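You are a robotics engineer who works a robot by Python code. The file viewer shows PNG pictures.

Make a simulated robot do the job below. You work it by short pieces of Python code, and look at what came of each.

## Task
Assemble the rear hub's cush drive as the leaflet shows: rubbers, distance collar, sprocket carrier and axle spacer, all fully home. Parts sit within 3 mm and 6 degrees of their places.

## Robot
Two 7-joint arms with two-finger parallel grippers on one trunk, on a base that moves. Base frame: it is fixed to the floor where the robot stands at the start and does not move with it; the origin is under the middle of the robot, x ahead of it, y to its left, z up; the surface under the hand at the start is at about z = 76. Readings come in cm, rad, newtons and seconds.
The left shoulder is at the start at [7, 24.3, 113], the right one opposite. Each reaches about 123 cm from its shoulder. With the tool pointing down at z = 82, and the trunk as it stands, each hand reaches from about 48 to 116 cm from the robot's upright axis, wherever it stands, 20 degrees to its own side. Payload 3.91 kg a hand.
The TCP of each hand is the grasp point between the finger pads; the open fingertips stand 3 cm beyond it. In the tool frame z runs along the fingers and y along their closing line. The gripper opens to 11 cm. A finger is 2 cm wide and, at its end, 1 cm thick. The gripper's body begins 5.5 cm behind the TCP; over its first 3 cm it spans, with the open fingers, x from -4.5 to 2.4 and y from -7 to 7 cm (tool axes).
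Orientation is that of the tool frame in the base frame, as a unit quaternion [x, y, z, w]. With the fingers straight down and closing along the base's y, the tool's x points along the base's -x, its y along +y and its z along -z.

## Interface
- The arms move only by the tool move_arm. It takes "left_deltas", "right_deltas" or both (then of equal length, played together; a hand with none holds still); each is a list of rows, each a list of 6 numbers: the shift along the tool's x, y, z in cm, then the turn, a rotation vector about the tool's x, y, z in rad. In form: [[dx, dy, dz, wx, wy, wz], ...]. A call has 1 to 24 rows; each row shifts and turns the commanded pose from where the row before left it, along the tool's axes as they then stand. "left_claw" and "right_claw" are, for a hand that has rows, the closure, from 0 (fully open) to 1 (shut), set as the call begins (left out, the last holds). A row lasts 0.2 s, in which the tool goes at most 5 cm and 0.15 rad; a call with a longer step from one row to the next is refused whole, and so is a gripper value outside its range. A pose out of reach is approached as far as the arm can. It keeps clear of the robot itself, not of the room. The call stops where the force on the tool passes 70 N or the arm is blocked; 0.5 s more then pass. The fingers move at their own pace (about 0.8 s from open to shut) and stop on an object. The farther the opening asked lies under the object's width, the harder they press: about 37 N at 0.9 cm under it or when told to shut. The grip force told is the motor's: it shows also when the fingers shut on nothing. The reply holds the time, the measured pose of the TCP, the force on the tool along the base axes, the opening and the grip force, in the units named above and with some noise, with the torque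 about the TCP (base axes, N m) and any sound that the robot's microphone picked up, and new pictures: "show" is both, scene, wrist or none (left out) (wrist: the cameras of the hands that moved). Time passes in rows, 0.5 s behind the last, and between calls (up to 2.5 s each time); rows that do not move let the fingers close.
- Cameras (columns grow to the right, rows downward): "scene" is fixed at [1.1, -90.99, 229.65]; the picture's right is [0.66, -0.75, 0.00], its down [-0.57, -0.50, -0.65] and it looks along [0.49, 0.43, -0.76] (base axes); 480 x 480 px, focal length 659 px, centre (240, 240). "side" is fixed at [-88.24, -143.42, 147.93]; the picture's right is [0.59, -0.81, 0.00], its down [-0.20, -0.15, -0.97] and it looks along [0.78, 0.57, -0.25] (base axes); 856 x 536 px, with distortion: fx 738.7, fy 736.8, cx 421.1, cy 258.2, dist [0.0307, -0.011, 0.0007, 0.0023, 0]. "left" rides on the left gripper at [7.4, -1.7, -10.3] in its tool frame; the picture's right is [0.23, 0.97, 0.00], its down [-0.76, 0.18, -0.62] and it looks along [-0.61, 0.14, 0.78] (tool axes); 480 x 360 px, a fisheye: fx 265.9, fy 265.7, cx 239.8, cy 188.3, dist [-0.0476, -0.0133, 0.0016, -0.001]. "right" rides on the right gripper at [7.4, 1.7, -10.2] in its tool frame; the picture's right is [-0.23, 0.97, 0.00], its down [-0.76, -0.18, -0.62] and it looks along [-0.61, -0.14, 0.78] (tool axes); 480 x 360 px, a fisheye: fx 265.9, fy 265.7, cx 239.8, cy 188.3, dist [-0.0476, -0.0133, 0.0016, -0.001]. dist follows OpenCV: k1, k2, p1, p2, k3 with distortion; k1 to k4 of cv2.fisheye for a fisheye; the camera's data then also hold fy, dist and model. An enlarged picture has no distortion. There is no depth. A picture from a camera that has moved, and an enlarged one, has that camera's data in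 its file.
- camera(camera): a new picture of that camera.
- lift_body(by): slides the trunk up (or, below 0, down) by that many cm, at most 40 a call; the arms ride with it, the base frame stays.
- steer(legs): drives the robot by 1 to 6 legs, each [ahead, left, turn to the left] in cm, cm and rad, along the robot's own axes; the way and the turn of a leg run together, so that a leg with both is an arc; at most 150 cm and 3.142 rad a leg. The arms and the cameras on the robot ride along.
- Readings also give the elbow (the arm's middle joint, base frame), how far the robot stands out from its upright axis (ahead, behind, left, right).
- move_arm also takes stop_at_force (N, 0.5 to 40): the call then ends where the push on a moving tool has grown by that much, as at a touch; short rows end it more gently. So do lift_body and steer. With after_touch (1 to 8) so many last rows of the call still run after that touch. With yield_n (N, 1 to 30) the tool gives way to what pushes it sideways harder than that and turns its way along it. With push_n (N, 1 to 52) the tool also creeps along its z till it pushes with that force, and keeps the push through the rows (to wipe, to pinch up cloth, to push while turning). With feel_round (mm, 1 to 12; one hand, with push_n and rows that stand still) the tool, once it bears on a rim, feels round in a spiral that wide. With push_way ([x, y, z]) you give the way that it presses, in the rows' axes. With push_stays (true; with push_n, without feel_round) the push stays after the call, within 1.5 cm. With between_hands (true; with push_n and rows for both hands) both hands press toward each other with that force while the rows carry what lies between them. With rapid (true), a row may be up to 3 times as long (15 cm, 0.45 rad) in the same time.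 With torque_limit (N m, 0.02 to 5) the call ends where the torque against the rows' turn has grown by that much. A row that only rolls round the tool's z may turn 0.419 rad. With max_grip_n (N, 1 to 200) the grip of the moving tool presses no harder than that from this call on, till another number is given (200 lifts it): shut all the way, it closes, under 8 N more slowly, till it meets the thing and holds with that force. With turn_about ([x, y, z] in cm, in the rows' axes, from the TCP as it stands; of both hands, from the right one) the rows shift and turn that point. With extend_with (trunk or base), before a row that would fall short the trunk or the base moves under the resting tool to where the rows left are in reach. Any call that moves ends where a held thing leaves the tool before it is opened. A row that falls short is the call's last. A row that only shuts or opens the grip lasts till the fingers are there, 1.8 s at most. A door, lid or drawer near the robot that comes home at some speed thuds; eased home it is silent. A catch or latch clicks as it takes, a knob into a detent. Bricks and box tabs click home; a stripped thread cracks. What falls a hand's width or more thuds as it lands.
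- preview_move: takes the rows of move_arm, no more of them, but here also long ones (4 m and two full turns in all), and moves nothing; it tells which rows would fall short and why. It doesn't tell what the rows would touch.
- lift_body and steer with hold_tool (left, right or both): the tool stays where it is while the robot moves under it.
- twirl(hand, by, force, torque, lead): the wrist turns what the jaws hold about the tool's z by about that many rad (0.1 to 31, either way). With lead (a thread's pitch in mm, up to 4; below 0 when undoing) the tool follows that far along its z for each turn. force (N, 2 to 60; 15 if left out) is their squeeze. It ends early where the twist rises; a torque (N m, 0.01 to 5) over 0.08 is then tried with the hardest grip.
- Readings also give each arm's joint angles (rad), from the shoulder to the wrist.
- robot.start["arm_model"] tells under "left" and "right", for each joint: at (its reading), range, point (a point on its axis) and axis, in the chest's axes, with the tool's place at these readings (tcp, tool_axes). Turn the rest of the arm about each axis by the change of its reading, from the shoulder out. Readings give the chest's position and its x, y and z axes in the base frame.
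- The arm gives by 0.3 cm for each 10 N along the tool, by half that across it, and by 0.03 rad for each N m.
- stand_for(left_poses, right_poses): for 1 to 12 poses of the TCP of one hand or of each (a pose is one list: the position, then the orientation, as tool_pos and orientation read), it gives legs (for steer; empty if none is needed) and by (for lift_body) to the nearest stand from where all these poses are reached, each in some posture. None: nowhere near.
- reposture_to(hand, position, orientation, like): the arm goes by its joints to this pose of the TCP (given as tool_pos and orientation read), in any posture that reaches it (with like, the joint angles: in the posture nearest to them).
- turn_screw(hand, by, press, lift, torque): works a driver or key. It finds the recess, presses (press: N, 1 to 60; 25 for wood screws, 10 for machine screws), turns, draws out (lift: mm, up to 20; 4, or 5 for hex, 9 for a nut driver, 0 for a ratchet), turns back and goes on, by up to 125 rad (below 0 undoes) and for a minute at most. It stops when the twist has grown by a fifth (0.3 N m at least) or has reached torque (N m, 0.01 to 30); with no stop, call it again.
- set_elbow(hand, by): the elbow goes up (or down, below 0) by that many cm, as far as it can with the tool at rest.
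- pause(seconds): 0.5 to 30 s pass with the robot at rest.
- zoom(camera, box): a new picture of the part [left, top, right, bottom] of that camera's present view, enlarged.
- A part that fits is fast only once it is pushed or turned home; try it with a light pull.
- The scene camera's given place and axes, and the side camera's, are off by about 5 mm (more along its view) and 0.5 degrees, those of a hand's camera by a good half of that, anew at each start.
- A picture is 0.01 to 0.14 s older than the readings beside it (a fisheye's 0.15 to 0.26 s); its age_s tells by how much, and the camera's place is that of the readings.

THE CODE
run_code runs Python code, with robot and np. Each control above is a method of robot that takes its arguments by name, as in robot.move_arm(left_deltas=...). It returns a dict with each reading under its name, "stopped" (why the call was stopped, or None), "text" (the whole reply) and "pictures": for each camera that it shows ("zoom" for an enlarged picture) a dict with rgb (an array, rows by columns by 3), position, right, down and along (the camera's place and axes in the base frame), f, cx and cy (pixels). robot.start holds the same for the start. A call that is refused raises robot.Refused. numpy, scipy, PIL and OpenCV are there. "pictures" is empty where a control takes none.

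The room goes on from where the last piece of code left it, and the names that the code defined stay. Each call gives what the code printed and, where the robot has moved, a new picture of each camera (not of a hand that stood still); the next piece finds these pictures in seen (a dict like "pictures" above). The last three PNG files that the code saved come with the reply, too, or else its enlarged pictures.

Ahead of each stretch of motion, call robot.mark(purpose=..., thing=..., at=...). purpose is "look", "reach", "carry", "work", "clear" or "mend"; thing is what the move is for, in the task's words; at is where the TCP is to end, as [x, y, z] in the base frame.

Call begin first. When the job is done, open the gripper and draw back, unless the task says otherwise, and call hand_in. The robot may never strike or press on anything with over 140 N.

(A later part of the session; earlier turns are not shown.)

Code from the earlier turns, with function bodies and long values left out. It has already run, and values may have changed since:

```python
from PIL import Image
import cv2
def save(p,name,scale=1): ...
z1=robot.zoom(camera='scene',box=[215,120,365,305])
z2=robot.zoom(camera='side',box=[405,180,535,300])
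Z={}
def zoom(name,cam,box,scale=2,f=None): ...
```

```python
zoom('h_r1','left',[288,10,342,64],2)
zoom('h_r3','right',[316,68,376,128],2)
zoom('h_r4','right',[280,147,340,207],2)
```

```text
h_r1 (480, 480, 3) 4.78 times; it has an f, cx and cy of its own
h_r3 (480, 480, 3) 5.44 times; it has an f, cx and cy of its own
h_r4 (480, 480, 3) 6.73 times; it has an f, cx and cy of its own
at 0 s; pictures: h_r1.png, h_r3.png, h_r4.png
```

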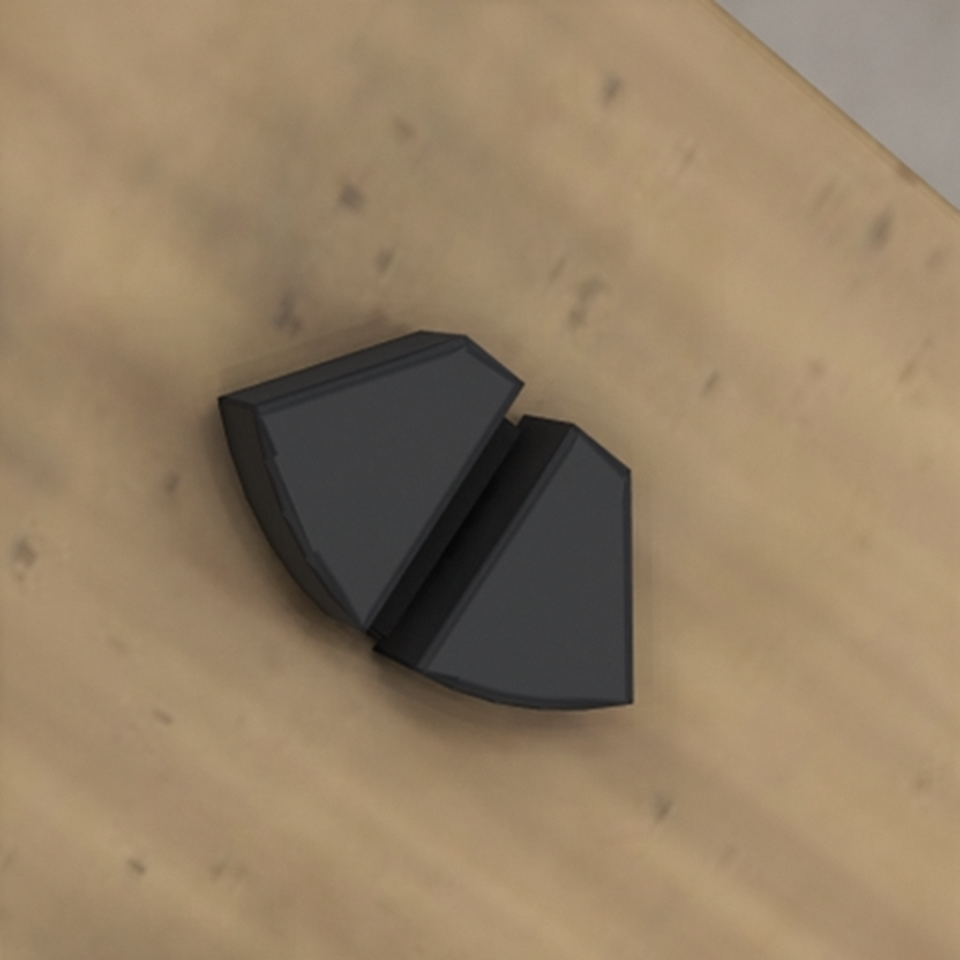

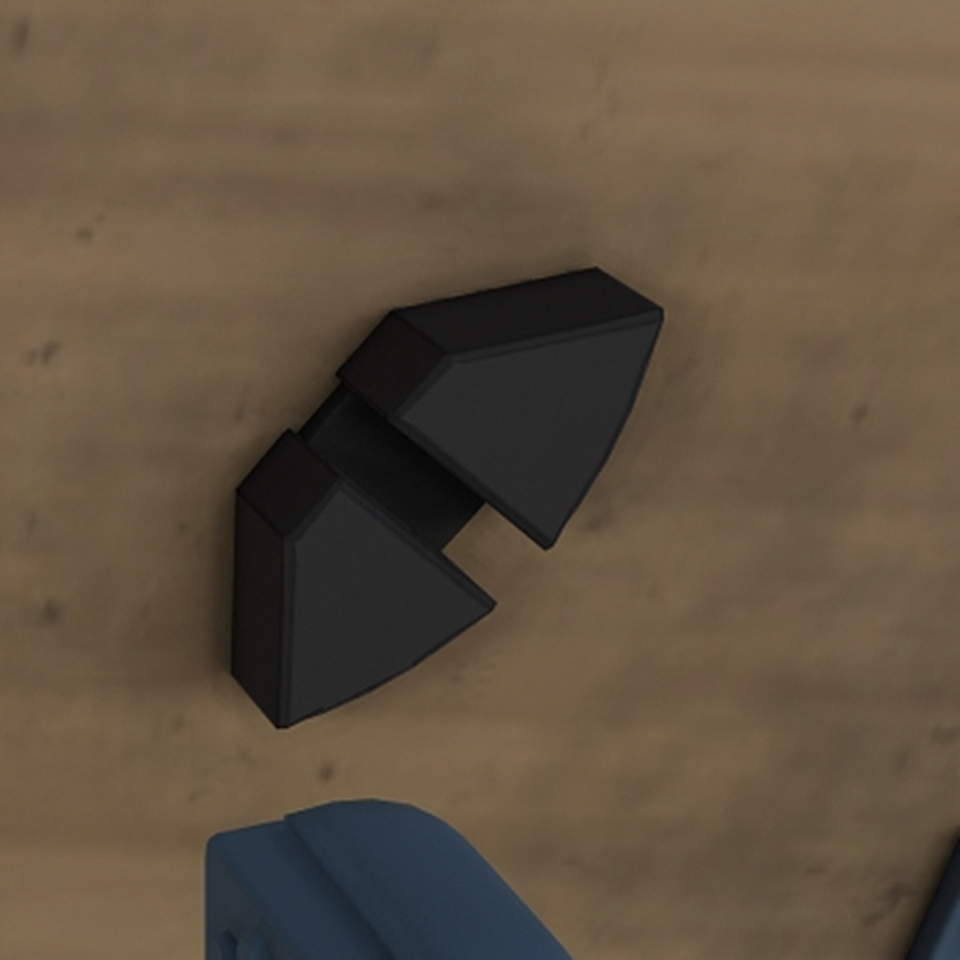

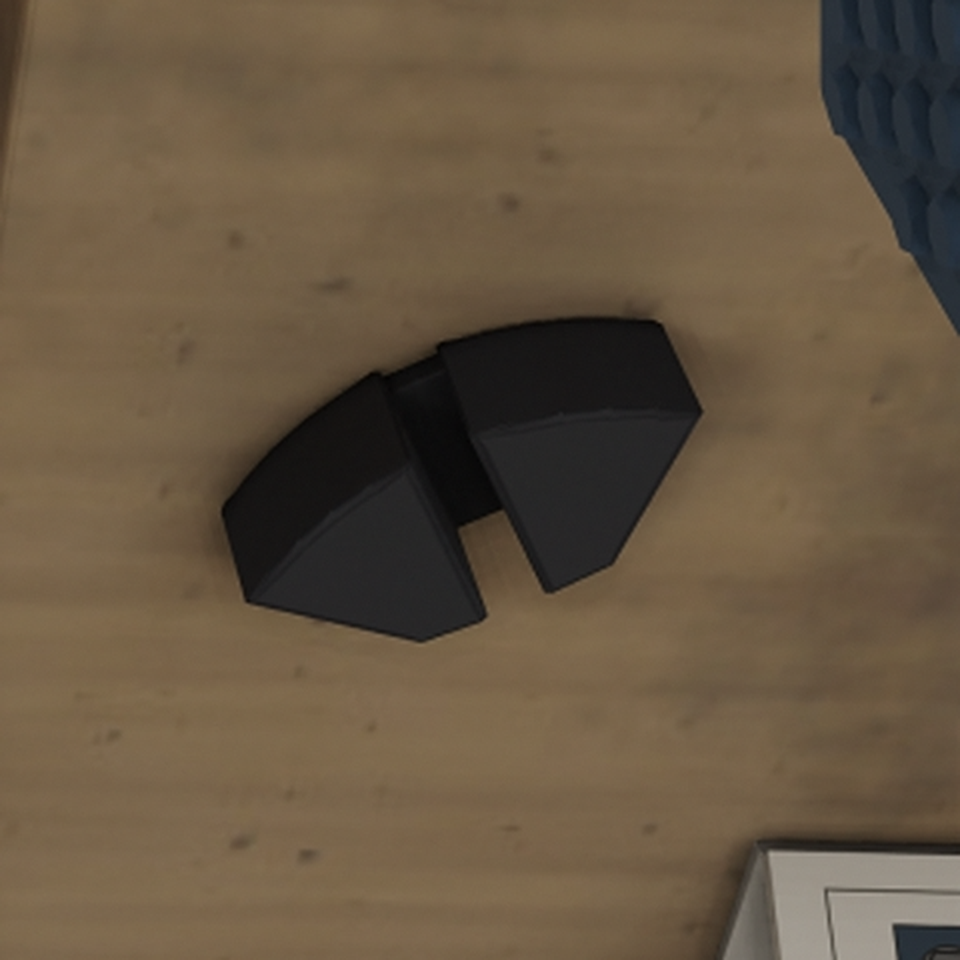

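```python
zoom('h_col','left',[225,145,275,195],2)
zoom('hr_hub','right',[378,118,468,208],2)
zoom('hr_sp','right',[270,210,320,260],2)
for k,p in Z.items(): print(k,{a:(v.shape if a=='rgb' else v) for a,v in p.items()})
```

```text
h_col (480, 480, 3) 6.73 times; it has an f, cx and cy of its own
hr_hub (480, 480, 3) 2.41 times; it has an f, cx and cy of its own
hr_sp (480, 480, 3) 6.73 times; it has an f, cx and cy of its own
l1 {'position': array([ -88.24, -143.42,  147.93]), 'right': array([ 0.5908, -0.8068,  0.    ]), 'down': array([-0.2042, -0.1495, -0.9674]), 'along': array([ 0.7806,  0.5715, -0.2531]), 'f': 7912.1, 'cx': -127.4, 'cy': 646.1, 'age_s': 0.047, 'rgb': (537, 856, 3)}
l2 {'position': array([ -88.24, -143.42,  147.93]), 'right': array([ 0.5908, -0.8068,  0.    ]), 'down': array([-0.2042, -0.1495, -0.9674]), 'along': array([ 0.7806,  0.5715, -0.2531]), 'f': 7912.1, 'cx': -447.8, 'cy': 624.7, 'age_s': 0.047, 'rgb': (537, 856, 3)}
l3 {'position': array([ -88.24, -143.42,  147.93]), 'right': array([ 0.5908, -0.8068,  0.    ]), 'down': array([-0.2042, -0.1495, -0.9674]), 'along': array([ 0.7806,  0.5715, -0.2531]), 'f': 6597.1, 'cx': -53.0, 'cy': 207.3, 'age_s': 0.047, 'rgb': (537, 856, 3)}
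s_hub {'position': array([ -88.24, -143.42,  147.93]), 'right': array([ 0.5908, -0.8068,  0.    ]), 'down': array([-0.2042, -0.1495, -0.9674]), 'along': array([ 0.7806,  0.5715, -0.2531]), 'f': 5268.9, 'cx': 453.7, 'cy': 187.5, 'age_s': 0.047, 'rgb': (537, 856, 3)}
s_left {'position': array([ -88.24, -143.42,  147.93]), 'right': array([ 0.5908, -0.8068,  0.    ]), 'down': array([-0.2042, -0.1495, -0.9674]), 'along': array([ 0.7806,  0.5715, -0.2531]), 'f': 6516.5, 'cx': 1042.4, 'cy': 194.8, 'age_s': 0.047, 'rgb': (537, 856, 3)}
s_right {'position': array([ -88.24, -143.42,  147.93]), 'right': array([ 0.5908, -0.8068,  0.    ]), 'down': array([-0.2042, -0.1495, -0.9674]), 'along': array([ 0.7806,  0.5715, -0.2531]), 'f': 4522.7, 'cx': 98.8, 'cy': -12.8, 'age_s': 0.047, 'rgb': (537, 856, 3)}
c_hub {'position': array([  1.1 , -90.99, 229.65]), 'right': array([ 0.6561, -0.7547,  0.    ]), 'down': array([-0.5707, -0.4961, -0.6544]), 'along': array([ 0.4939,  0.4293, -0.7562]), 'f': 3956.4, 'cx': 330.0, 'cy': 30.0, 'age_s': 0.051, 'rgb': (480, 480, 3)}
c_left {'position': array([  1.1 , -90.99, 229.65]), 'right': array([ 0.6561, -0.7547,  0.    ]), 'down': array([-0.5707, -0.4961, -0.6544]), 'along': array([ 0.4939,  0.4293, -0.7562]), 'f': 2877.4, 'cx': 567.3, 'cy': 349.1, 'age_s': 0.051, 'rgb': (480, 480, 3)}
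c_right {'position': array([  1.1 , -90.99, 229.65]), 'right': array([ 0.6561, -0.7547,  0.    ]), 'down': array([-0.5707, -0.4961, -0.6544]), 'along': array([ 0.4939,  0.4293, -0.7562]), 'f': 3165.1, 'cx': -144.0, 'cy': -168.0, 'age_s': 0.051, 'rgb': (480, 480, 3)}
h_hub {'position': array([ 76.56,   7.38, 126.77]), 'right': array([-0.2271,  0.9738,  0.0016]), 'down': array([0.7614, 0.1765, 0.6238]), 'along': array([ 0.6073,  0.1429, -0.7816]), 'f': 471.2, 'cx': 635.0, 'cy': 650.8, 'age_s': 0.183, 'rgb': (480, 480, 3)}
h_car {'position': array([ 76.56,   7.38, 126.77]), 'right': array([-0.2271,  0.9738,  0.0016]), 'down': array([0.7614, 0.1765, 0.6238]), 'along': array([ 0.6073,  0.1429, -0.7816]), 'f': 1065.3, 'cx': -16.7, 'cy': 553.4, 'age_s': 0.183, 'rgb': (480, 480, 3)}
h_r2 {'position': array([ 76.56,   7.38, 126.77]), 'right': array([-0.2271,  0.9738,  0.0016]), 'down': array([0.7614, 0.1765, 0.6238]), 'along': array([ 0.6073,  0.1429, -0.7816]), 'f': 1760.1, 'cx': 530.6, 'cy': 859.1, 'age_s': 0.183, 'rgb': (480, 480, 3)}
h_r1 {'position': array([ 76.56,   7.38, 126.77]), 'right': array([-0.2271,  0.9738,  0.0016]), 'down': array([0.7614, 0.1765, 0.6238]), 'along': array([ 0.6073,  0.1429, -0.7816]), 'f': 1270.3, 'cx': -214.7, 'cy': 1139.8, 'age_s': 0.183, 'rgb': (480, 480, 3)}
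h_r3 {'position': array([ 48.58, -46.73, 126.63]), 'right': array([0.2273, 0.9738, 0.002 ]), 'down': array([ 0.761 , -0.1789,  0.6236]), 'along': array([ 0.6076, -0.1403, -0.7818]), 'f': 1445.8, 'cx': -437.0, 'cy': 817.8, 'age_s': 0.224, 'rgb': (480, 480, 3)}
h_r4 {'position': array([ 48.58, -46.73, 126.63]), 'right': array([0.2273, 0.9738, 0.002 ]), 'down': array([ 0.761 , -0.1789,  0.6236]), 'along': array([ 0.6076, -0.1403, -0.7818]), 'f': 1790.6, 'cx': -257.7, 'cy': 321.5, 'age_s': 0.224, 'rgb': (480, 480, 3)}
h_col {'position': array([ 76.56,   7.38, 126.77]), 'right': array([-0.2271,  0.9738,  0.0016]), 'down': array([0.7614, 0.1765, 0.6238]), 'along': array([ 0.6073,  0.1429, -0.7816]), 'f': 1790.6, 'cx': 169.6, 'cy': 365.8, 'age_s': 0.183, 'rgb': (480, 480, 3)}
hr_hub {'position': array([ 48.58, -46.73, 126.63]), 'right': array([0.2273, 0.9738, 0.002 ]), 'down': array([ 0.761 , -0.1789,  0.6236]), 'along': array([ 0.6076, -0.1403, -0.7818]), 'f': 641.2, 'cx': -374.4, 'cy': 336.5, 'age_s': 0.224, 'rgb': (480, 480, 3)}
hr_sp {'position': array([ 48.58, -46.73, 126.63]), 'right': array([0.2273, 0.9738, 0.002 ]), 'down': array([ 0.761 , -0.1789,  0.6236]), 'along': array([ 0.6076, -0.1403, -0.7818]), 'f': 1790.6, 'cx': -151.1, 'cy': -92.1, 'age_s': 0.224, 'rgb': (480, 480, 3)}
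at 0 s; pictures: h_col.png, hr_hub.png, hr_sp.png
```

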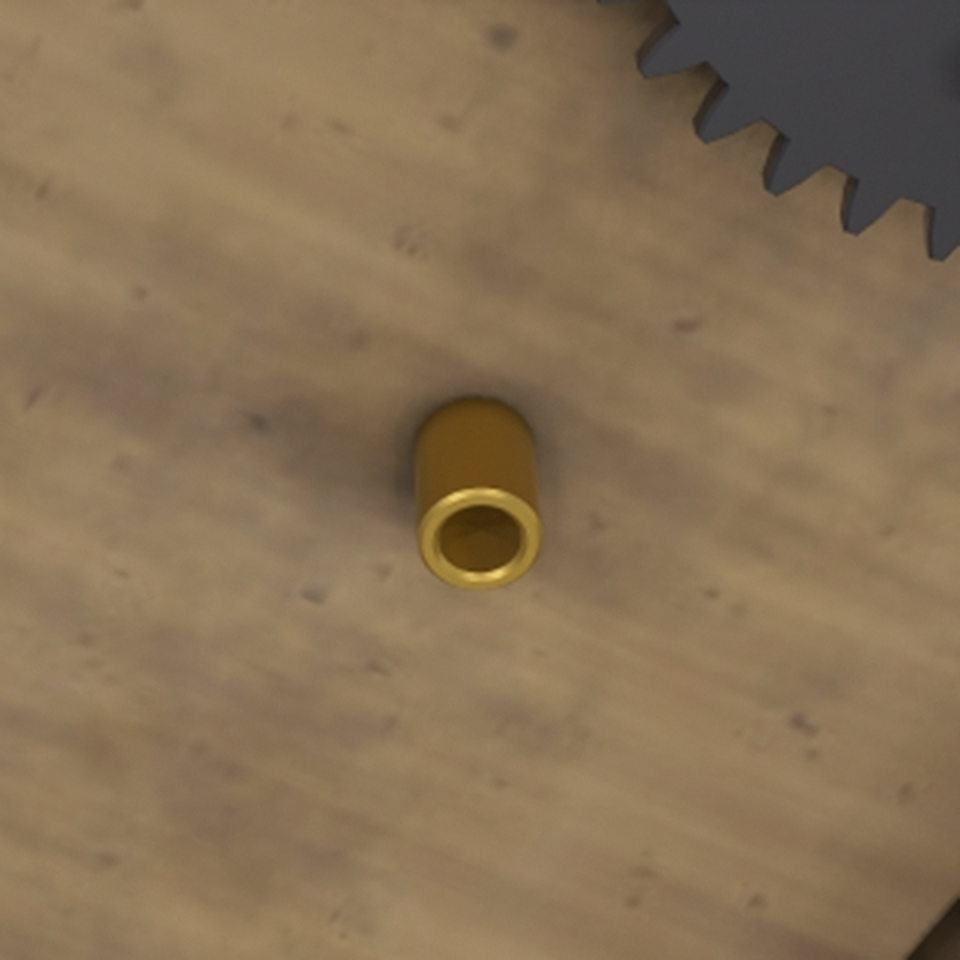

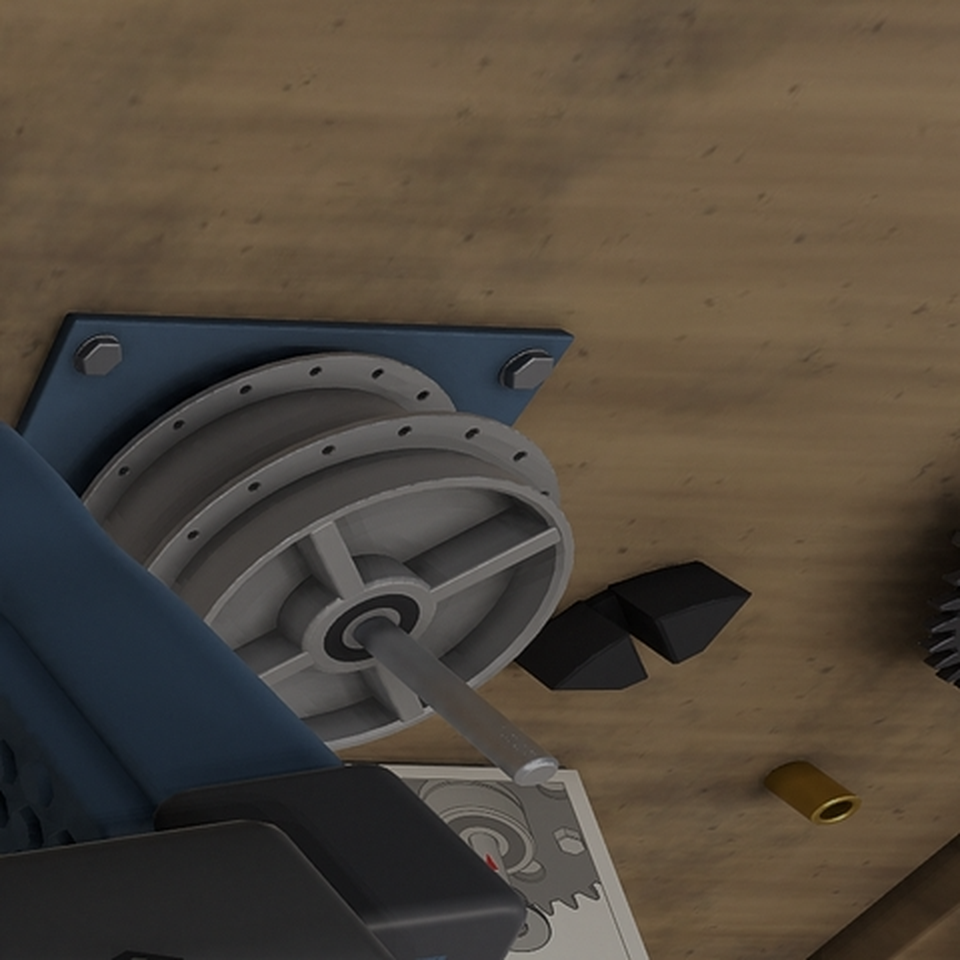

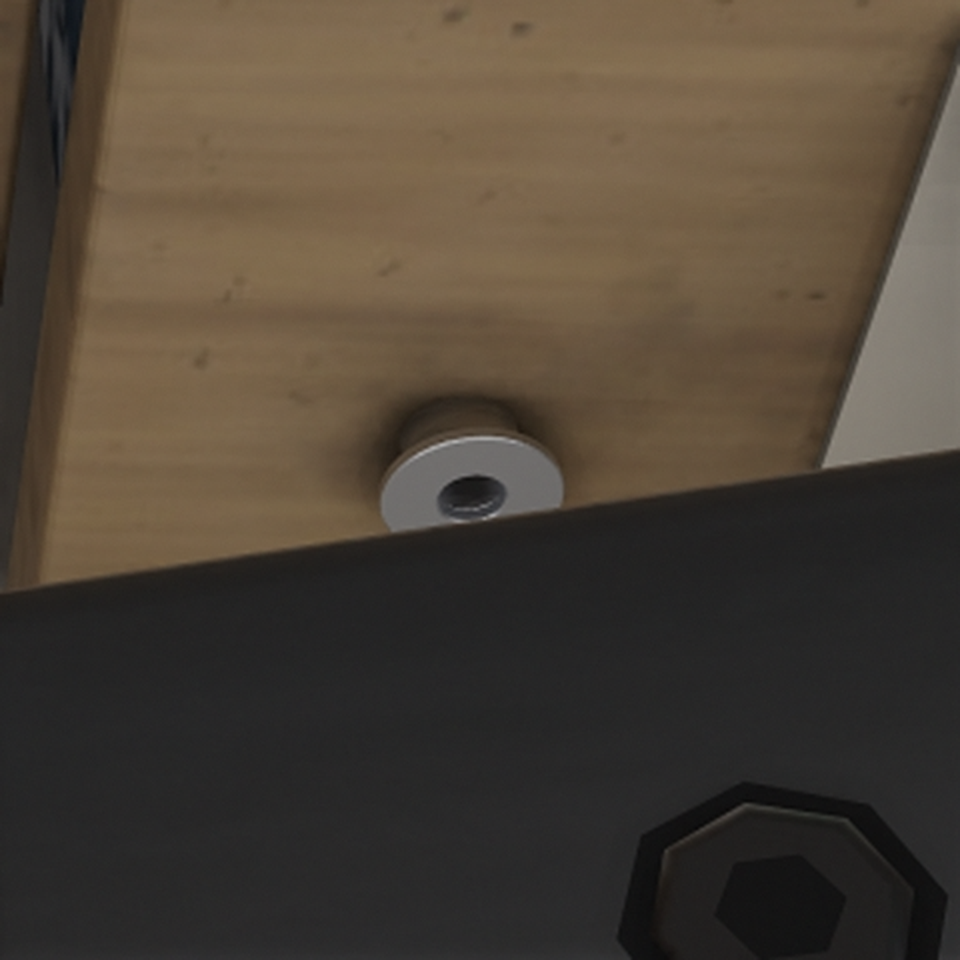

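```python
from scipy.spatial.transform import Rotation as Rot
from scipy.optimize import least_squares
np.set_printoptions(precision=3,suppress=True,linewidth=160)
def camof(n):
    if n.startswith('s_') or n.startswith('l'): return 'side'
    if n.startswith('c_'): return 'scene'
    if n in('h_r3','h_r4') or n.startswith('hr_'): return 'right'
    return 'left'
SC={'side':1.5,'scene':2,'left':2,'right':2}
def Rof(p):
    R=np.array([p['right'],p['down'],p['along']],float).T
    u,s,vt=np.linalg.svd(R); return u@vt
def proj0(p,X,corr=None):
    R=Rof(p); c=np.array(p['position'],float)
    if corr is not None:
        c=c+R@corr[:3]; R=R@Rot.from_rotvec(corr[3:6]).as_matrix()
    Y=(np.atleast_2d(X)-c)@R
    return np.c_[p['f']*Y[:,0]/Y[:,2]+p['cx'],p['f']*Y[:,1]/Y[:,2]+p['cy']]
obs={
'axle':{'c_hub':(482,119),'s_hub':(617,71),'h_hub':(394,636),'hr_hub':(537,769)},
'bA':{'c_hub':(87,442),'s_hub':(274,578),'h_hub':(942,552),'hr_hub':(531,372),'s_left':(1061,658)},
'bB':{'c_hub':(469,912),'s_hub':(627,715),'h_hub':(441,245),'hr_hub':(100,358),'s_right':(101,352)},
'col':{'c_left':(803,206),'s_left':(1086,237),'s_hub':(295,238),'h_col':(480,538),'hr_hub':(835,809)},
'car':{'c_left':(420,299),'s_left':(587,220),'h_car':(466,576)},
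'cb1':{'c_left':(330,404),'s_left':(468,320),'h_car':(537,336)},
'cb2':{'c_left':(513,396),'s_left':(719,311),'h_car':(251,491)},
'cb3':{'c_left':(517,266),'s_left':(707,249),'h_car':(374,724)},
'cb4':{'c_left':(336,274),'s_left':(463,258),'h_car':(644,589)},
'sp':{'c_right':(792,209),'s_right':(1162,277),'hr_sp':(472,497)},
'hubc':{'c_hub':(488,335),'s_hub':(618,330),'h_hub':(563,616),'hr_hub':(372,628)},
'r2a':{'h_r2':(737,415),'c_left':(717,574),'hr_hub':(750,594),'s_left':(1013,420)},
'r2b':{'h_r2':(220,603),'c_left':(923,597),'hr_hub':(555,689)},
'r2c':{'h_r2':(653,622),'c_left':(783,535)},
'r2d':{'h_r2':(436,697),'c_left':(868,542)},
'r1a':{'h_r1':(632,703),'c_left':(82,559),'s_left':(136,430)},
'r1b':{'h_r1':(256,407),'c_left':(183,685),'s_left':(281,489)},
'r3a':{'h_r3':(662,313),'s_right':(67,461)},
'r3b':{'h_r3':(281,727),'s_right':(306,450)},
'r4a':{'h_r4':(247,601),'c_right':(380,573),'s_right':(848,383)},
'r4c':{'h_r4':(423,641),'c_right':(334,487)},
'r4d':{'h_r4':(611,565),'c_right':(233,451)},
'ribA':{'c_hub':(243,300),'h_hub':(718,554),'s_hub':(418,327),'hr_hub':(555,534)},
'ribB':{'c_hub':(440,533),'h_hub':(417,376),'hr_hub':(322,527)},
'ribC':{'c_hub':(538,145),'h_hub':(683,805),'hr_hub':(412,717)},
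}
cams=['side','scene','left','right']; names=list(obs)
def res(x):
    C={c:x[6*i:6*i+6] for i,c in enumerate(cams)}
    P=x[24:].reshape(-1,3); r=[]
    for n,X in zip(names,P):
        for im,uv in obs[n].items():
            c=camof(im); r+=list((proj0(Z[im],X,C[c])[0]*SC[c]-uv)/2.0)
    for c in cams:
        sp,sr=(0.4,0.007) if c in('side','scene') else (0.2,0.004)
        r+=list(C[c][:3]/np.array([sp,sp,sp*(2 if c in('side','scene') else 1)]))+list(C[c][3:]/sr)
    return np.array(r)
x0=np.r_[np.zeros(24),np.tile([80,-10,80.],len(names))]
s=least_squares(res,x0,loss='soft_l1')
CORR={c:s.x[6*i:6*i+6] for i,c in enumerate(cams)}
PT=dict(zip(names,s.x[24:].reshape(-1,3)))
for c in cams: print(c,CORR[c][:3],np.degrees(CORR[c][3:]))
for n in names: print(n,PT[n],{im:np.round(proj0(Z[im],PT[n],CORR[camof(im)])[0]*SC[camof(im)]-uv,1).tolist() for im,uv in obs[n].items()})
```

```text
side [-0.121 -0.077 -0.557] [-0.098 -0.226  0.018]
scene [-0.159 -0.066  0.606] [-0.011  0.067  0.398]
left [-0.1    0.153 -0.03 ] [-0.31   0.123 -0.26 ]
right [-0.003 -0.145  0.052] [ 0.147  0.064 -0.174]
axle [ 83.711 -14.058  97.4  ] {'c_hub': [-0.2, 0.0], 's_hub': [-0.6, 0.7], 'h_hub': [0.1, -0.4], 'hr_hub': [-0.3, 2.1]}
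bA [79.845 -4.561 81.831] {'c_hub': [-0.6, 0.2], 's_hub': [0.3, -0.3], 'h_hub': [-0.6, 0.2], 'hr_hub': [0.8, 0.7], 's_left': [0.2, 0.9]}
bB [ 75.641 -20.392  81.817] {'c_hub': [0.4, 1.8], 's_hub': [-0.4, -0.8], 'h_hub': [0.6, -0.1], 'hr_hub': [1.7, 1.1], 's_right': [0.9, 0.4]}
col [106.935  16.708  83.097] {'c_left': [-0.9, 0.9], 's_left': [0.1, 1.1], 's_hub': [-0.5, -0.5], 'h_col': [-0.5, 0.6], 'hr_hub': [0.5, 0.3]}
car [92.889 21.805 85.735] {'c_left': [-0.3, 1.3], 's_left': [0.4, -0.3], 'h_car': [0.3, 0.4]}
cb1 [88.391 21.875 84.014] {'c_left': [1.4, -0.2], 's_left': [0.7, 0.0], 'h_car': [1.1, -0.5]}
cb2 [92.807 17.299 84.02 ] {'c_left': [0.8, -0.4], 's_left': [-0.3, 0.0], 'h_car': [0.1, -0.2]}
cb3 [97.404 21.72  84.027] {'c_left': [-0.7, 0.8], 's_left': [0.2, -0.1], 'h_car': [-0.1, 0.4]}
cb4 [92.947 26.269 84.029] {'c_left': [1.2, 1.5], 's_left': [-0.1, -0.4], 'h_car': [0.7, 0.2]}
sp [101.933 -44.141  82.079] {'c_right': [-0.7, 0.8], 's_right': [0.9, 0.2], 'hr_sp': [0.4, 0.5]}
hubc [ 83.68  -14.076  89.933] {'c_hub': [0.4, -0.5], 's_hub': [-0.8, -0.8], 'h_hub': [0.1, -0.1], 'hr_hub': [-1.2, -1.1]}
r2a [91.96   6.853 83.015] {'h_r2': [-0.3, 0.0], 'c_left': [-0.9, -1.6], 'hr_hub': [0.2, -1.0], 's_left': [0.6, 0.5]}
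r2b [95.817  0.86  83.027] {'h_r2': [-0.1, -0.3], 'c_left': [-1.6, -4.1], 'hr_hub': [-2.9, 0.1]}
r2c [94.778  6.274 83.034] {'h_r2': [0.3, -0.5], 'c_left': [1.5, -1.0]}
r2d [96.334  3.712 83.218] {'h_r2': [0.3, -0.6], 'c_left': [1.7, -1.4]}
r1a [78.338 23.849 83.031] {'h_r1': [-0.0, -0.3], 'c_left': [1.4, -1.3], 's_left': [-0.6, 0.4]}
r1b [76.349 17.01  83.142] {'h_r1': [-0.9, 0.6], 'c_left': [-5.6, 1.4], 's_left': [-0.7, -0.7]}
r3a [ 63.845 -27.952  82.94 ] {'h_r3': [0.2, -0.1], 's_right': [0.7, 0.1]}
r3b [ 68.78  -33.106  82.97 ] {'h_r3': [-0.3, 0.3], 's_right': [-1.0, 0.0]}
r4a [ 84.03  -42.809  82.927] {'h_r4': [0.0, -0.5], 'c_right': [0.8, -0.3], 's_right': [-0.2, -0.3]}
r4c [ 85.32  -40.241  83.078] {'h_r4': [0.2, 0.2], 'c_right': [0.1, 0.5]}
r4d [ 84.545 -37.342  82.976] {'h_r4': [-0.4, -0.2], 'c_right': [-0.3, -0.9]}
ribA [80.897 -9.121 89.825] {'c_hub': [0.8, -0.3], 'h_hub': [0.8, -0.8], 's_hub': [0.5, -0.3], 'hr_hub': [0.1, -0.6]}
ribB [ 78.772 -16.923  89.867] {'c_hub': [-2.0, -0.4], 'h_hub': [-1.3, 1.5], 'hr_hub': [-1.1, -1.0]}
ribC [ 88.632 -11.23   89.896] {'c_hub': [0.1, 0.9], 'h_hub': [-0.7, 1.9], 'hr_hub': [1.0, -0.7]}
at 0 s; pictures: none, as the robot has not moved
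```

```python
from PIL import ImageDraw
def cproj(name,X):
    p=Z[name]; return proj0(p,X,p.get('corr',CORR.get(p.get('cam',camof(name)))))
def cpose(name):
    p=Z[name]; corr=p.get('corr',CORR.get(p.get('cam',camof(name))))
    R=Rof(p); c=np.array(p['position'],float)+R@corr[:3]; R=R@Rot.from_rotvec(corr[3:6]).as_matrix(); return c,R
def ray(name,uv,sc=None):
    p=Z[name]; c,R=cpose(name); sc=sc or SC[p.get('cam',camof(name))]
    d=R@np.array([(uv[0]/sc-p['cx'])/p['f'],(uv[1]/sc-p['cy'])/p['f'],1]); return c,d/np.linalg.norm(d)
def onz(name,uv,z,sc=None):
    c,d=ray(name,uv,sc); return c+d*(z-c[2])/d[2]
def zat(name,uv,xy,sc=None):
    c,d=ray(name,uv,sc); t=((np.array(xy[:2])-c[:2])@d[:2])/(d[:2]@d[:2]); return c+d*t
def rect(name,cen,z,half,N=900,gamma=1,grid=1.0):
    g=(np.arange(N)+0.5)/N*2*half-half
    U,V=np.meshgrid(g,g)  # right = +x, up = +y
    X=np.stack([cen[0]+U,cen[1]-V,np.full_like(U,z)],-1).reshape(-1,3)
    uv=cproj(name,X).reshape(N,N,2).astype(np.float32)-0.5
    im=cv2.remap(Z[name]['rgb'],uv[...,0],uv[...,1],cv2.INTER_CUBIC)
    if gamma!=1: im=(255*(im/255.)**gamma).astype(np.uint8)
    im=Image.fromarray(im); d=ImageDraw.Draw(im)
    if grid:
        for a in np.arange(-np.floor(half),half,grid):
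            for b in np.arange(-np.floor(half),half,grid):
                u=(a+half)/(2*half)*N; v=(b+half)/(2*half)*N
                d.ellipse([u-1.5,v-1.5,u+1.5,v+1.5],fill=(255,0,0))
    return im
HUB=np.array([83.69,-14.07])
rect('c_hub',HUB,89.9,7.5).save('a.png')
rect('h_r1',[76.5,20.7],83.02,4.5,gamma=0.6).save('b.png')
print('table z', zat('s_right',(68,541),PT['r3a']),zat('s_right',(306,527),PT['r3b']),zat('s_right',(847,456),PT['r4a']),zat('s_left',(283,589),PT['r1b']),zat('s_left',(1014,516),PT['r2a']))
print(zat('s_left',(1086,329),PT['col']),zat('s_right',(1162,325),PT['sp']))
```

```text
table z [ 63.844 -27.951  80.428] [ 68.804 -33.141  80.541] [ 84.048 -42.838  80.549] [76.333 17.026 80.596] [91.941  6.875 80.54 ]
[106.911  16.737  80.587] [101.947 -44.169  80.439]
at 0 s; pictures: a.png, b.png
```

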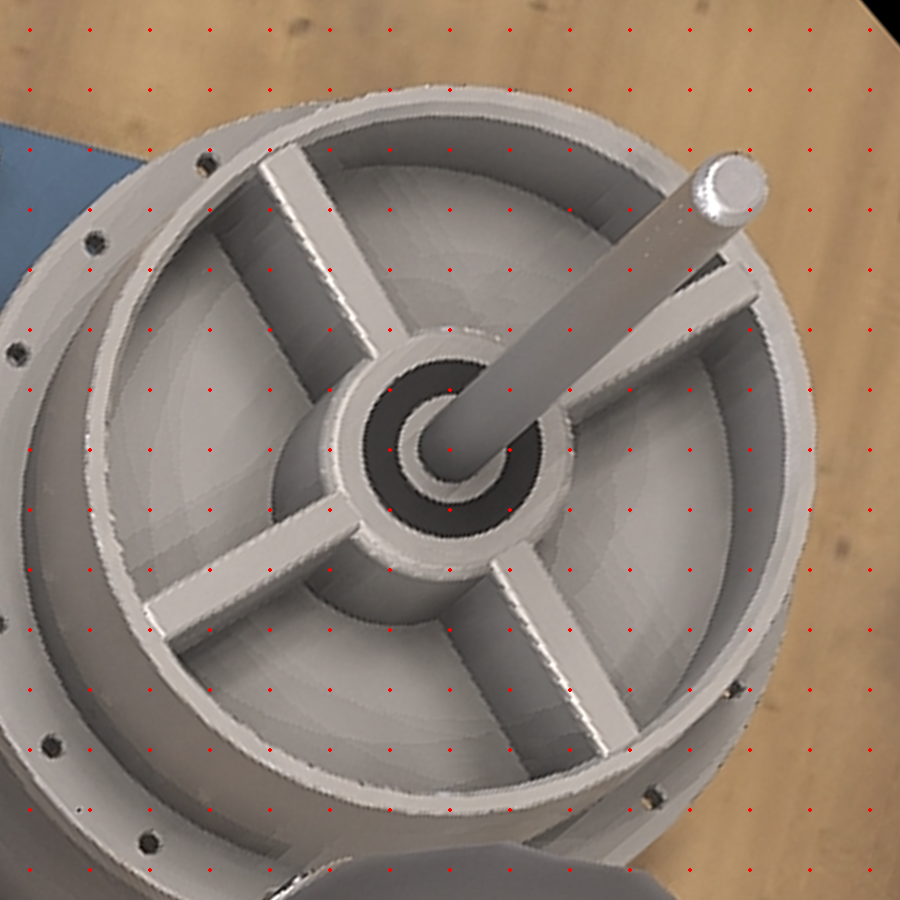

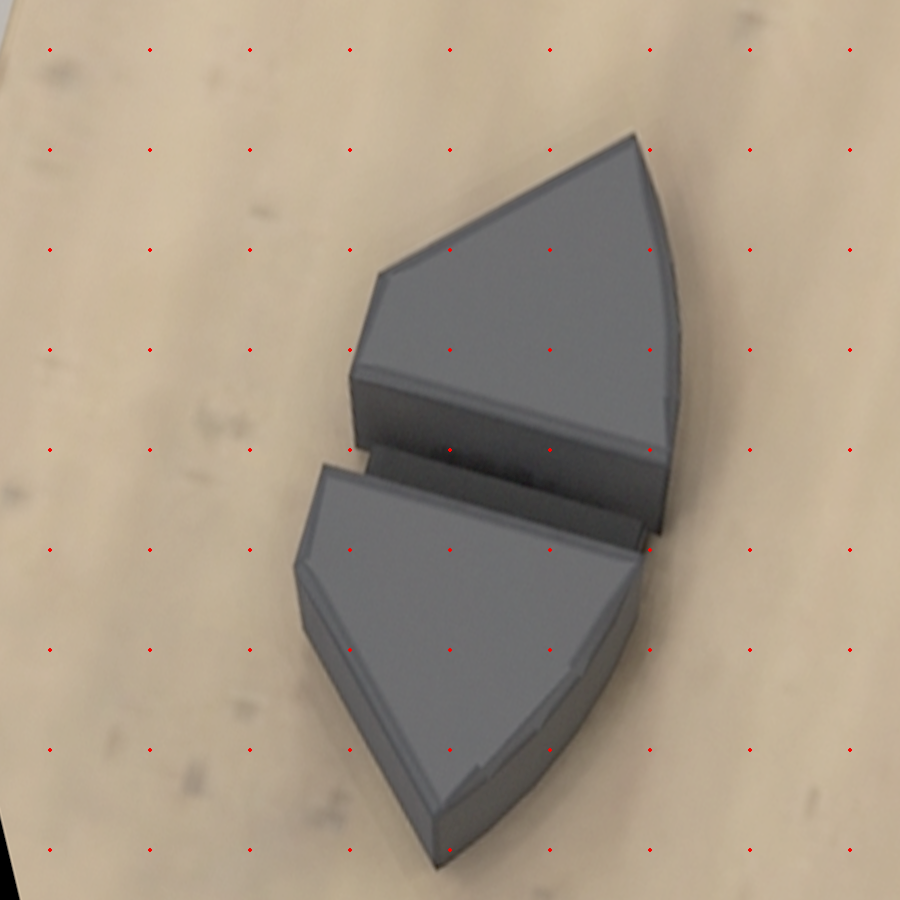

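```python
zoom('s_fing','side',[425,150,500,222],1.5)
zoom('c_fing','scene',[120,95,205,180],2)
zoom('s_fingl','side',[325,100,385,180],1.5)
```

```text
s_fing (537, 856, 3) 7.44 times; it has an f, cx and cy of its own
c_fing (480, 480, 3) 5.65 times; it has an f, cx and cy of its own
s_fingl (537, 856, 3) 6.70 times; it has an f, cx and cy of its own
at 0 s; pictures: s_fing.png, c_fing.png, s_fingl.png
```

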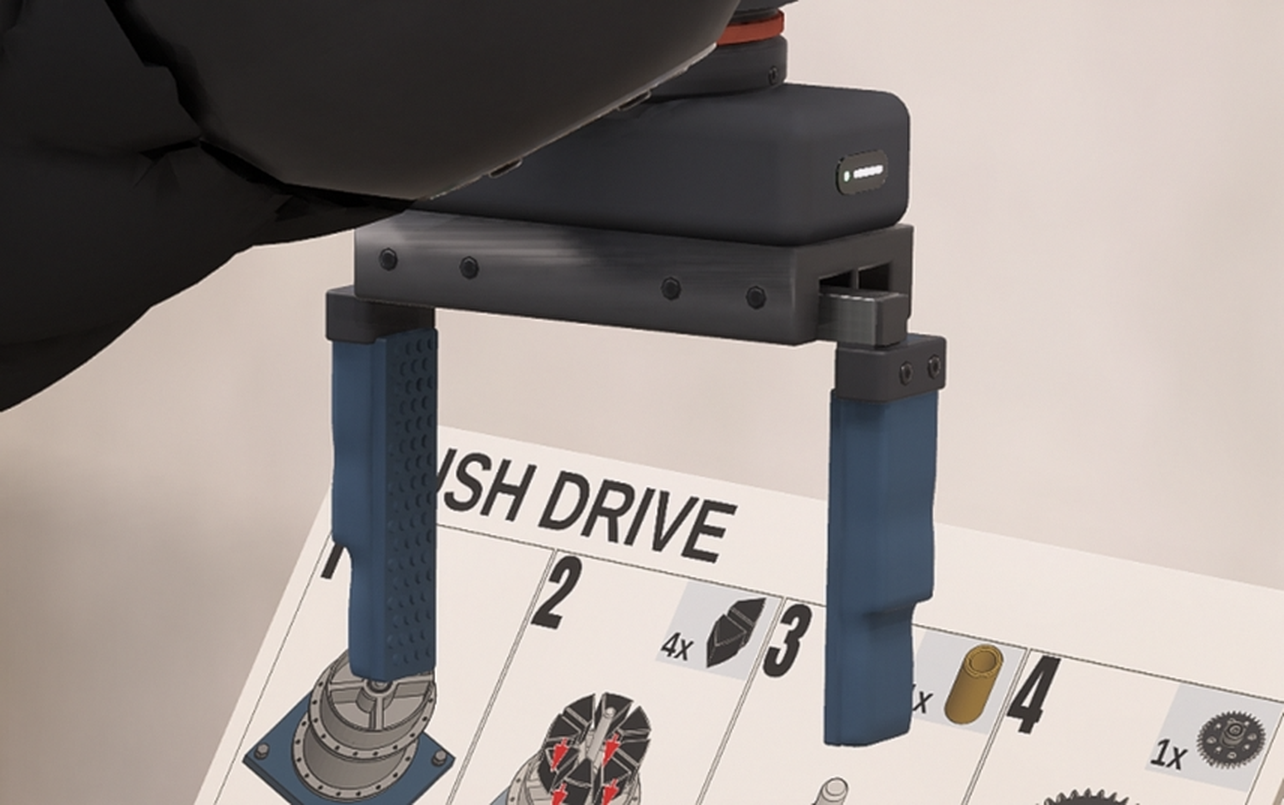

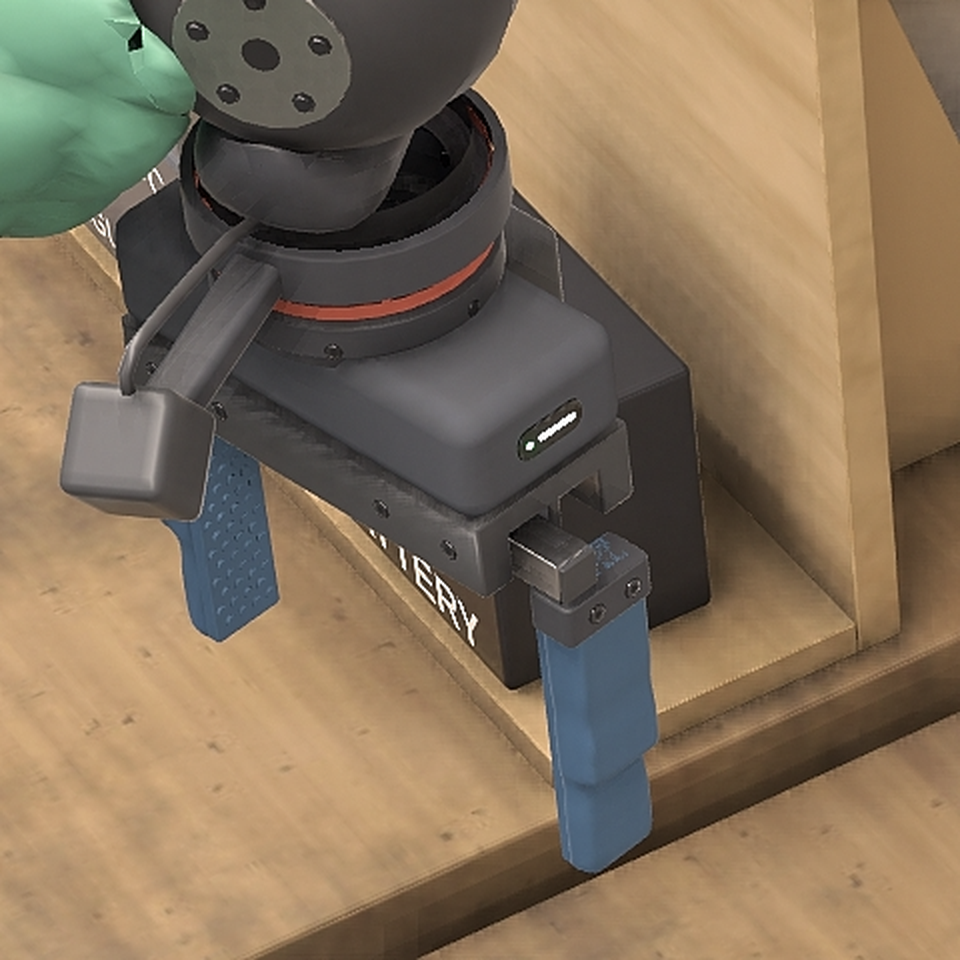

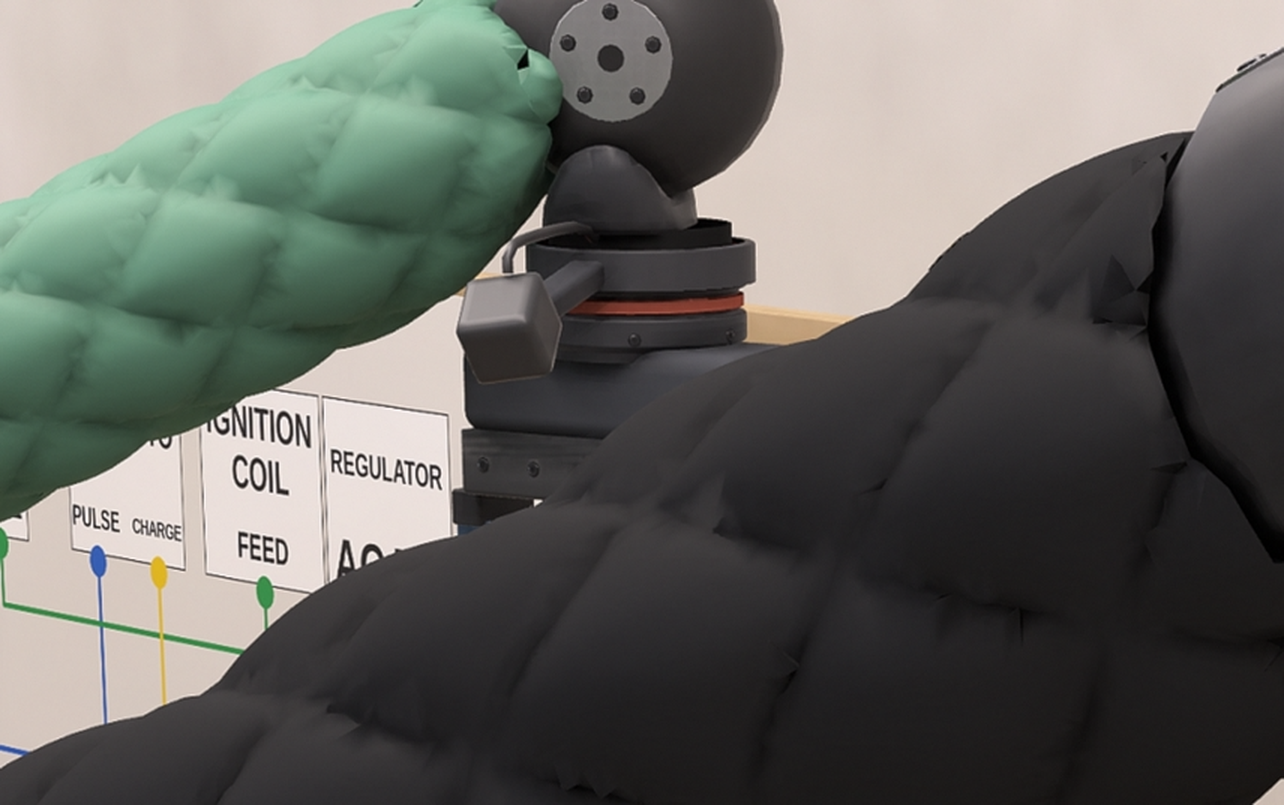

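```python
Z['c_leaf']=z1['pictures']['zoom']; Z['s_leaf']=z2['pictures']['zoom']
def tri(lst):
    A=np.zeros((3,3));b=np.zeros(3)
    for it in lst:
        c,d=ray(*it); M=np.eye(3)-np.outer(d,d); A+=M; b+=M@c
    return np.linalg.solve(A,b)
print('leaf top right',tri([('c_leaf',(833,487),2),('s_leaf',(1363,217),2)]))
print('leaf bottom right',tri([('c_leaf',(557,937),2),('s_leaf',(1025,1042),2)]))
print('leaf foot back right',tri([('c_leaf',(829,779),2),('s_leaf',(1416,938),2)]))
print('leaf bottom left',onz('c_leaf',(119,466),80.7,2),'top left',onz('c_leaf',(331,31),103,2))
S=robot.start['pictures']
Z['s_full']=S['side']; Z['c_full']=S['scene']
print('spring top',tri([('s_full',(475,293),1),('c_full',(278,384),1)]),'shock top',tri([('s_full',(540,262),1),('c_full',(350,388),1)]))
# rubber outline in own frame (origin hub centre, x outward)
def rub_outline(x0=2.25,R=5.57,sl=0.475,yb=1.525):
    off=x0-yb
    ya=(-off+np.sqrt(2*R*R-off*off))/2
    a0=np.arcsin(sl/R);a1=np.arcsin(ya/R)
    arc=[(R*np.cos(a),R*np.sin(a)) for a in np.linspace(a0,a1,7)]
    w=np.array([(x0,yb),(x0,sl)]+arc)
    return w, w*[1,-1]
print(rub_outline()[0])
rect('h_r2',[94.2,4.2],83.02,4.5,gamma=0.6).save('a.png')
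rect('h_r3',[66.2,-30.6],82.97,4.5,gamma=0.5).save('b.png')
rect('h_r4',[83.3,-39.3],82.97,4.5,gamma=0.5).save('c.png')
```

```text
leaf top right [107.39  -38.45  106.987]
leaf bottom right [ 93.436 -34.358  80.496]
leaf foot back right [111.68  -39.362  80.586]
leaf bottom left [103.917   6.24   80.7  ] top left [122.031   5.337 103.   ]
spring top [ 63.451 -48.21   91.807] shock top [ 68.484 -63.511 101.289]
[[2.25  1.525]
 [2.25  0.475]
 [5.55  0.475]
 [5.473 1.034]
 [5.341 1.582]
 [5.153 2.114]
 [4.913 2.624]
 [4.622 3.108]
 [4.284 3.559]]
at 0 s; pictures: a.png, b.png, c.png
```

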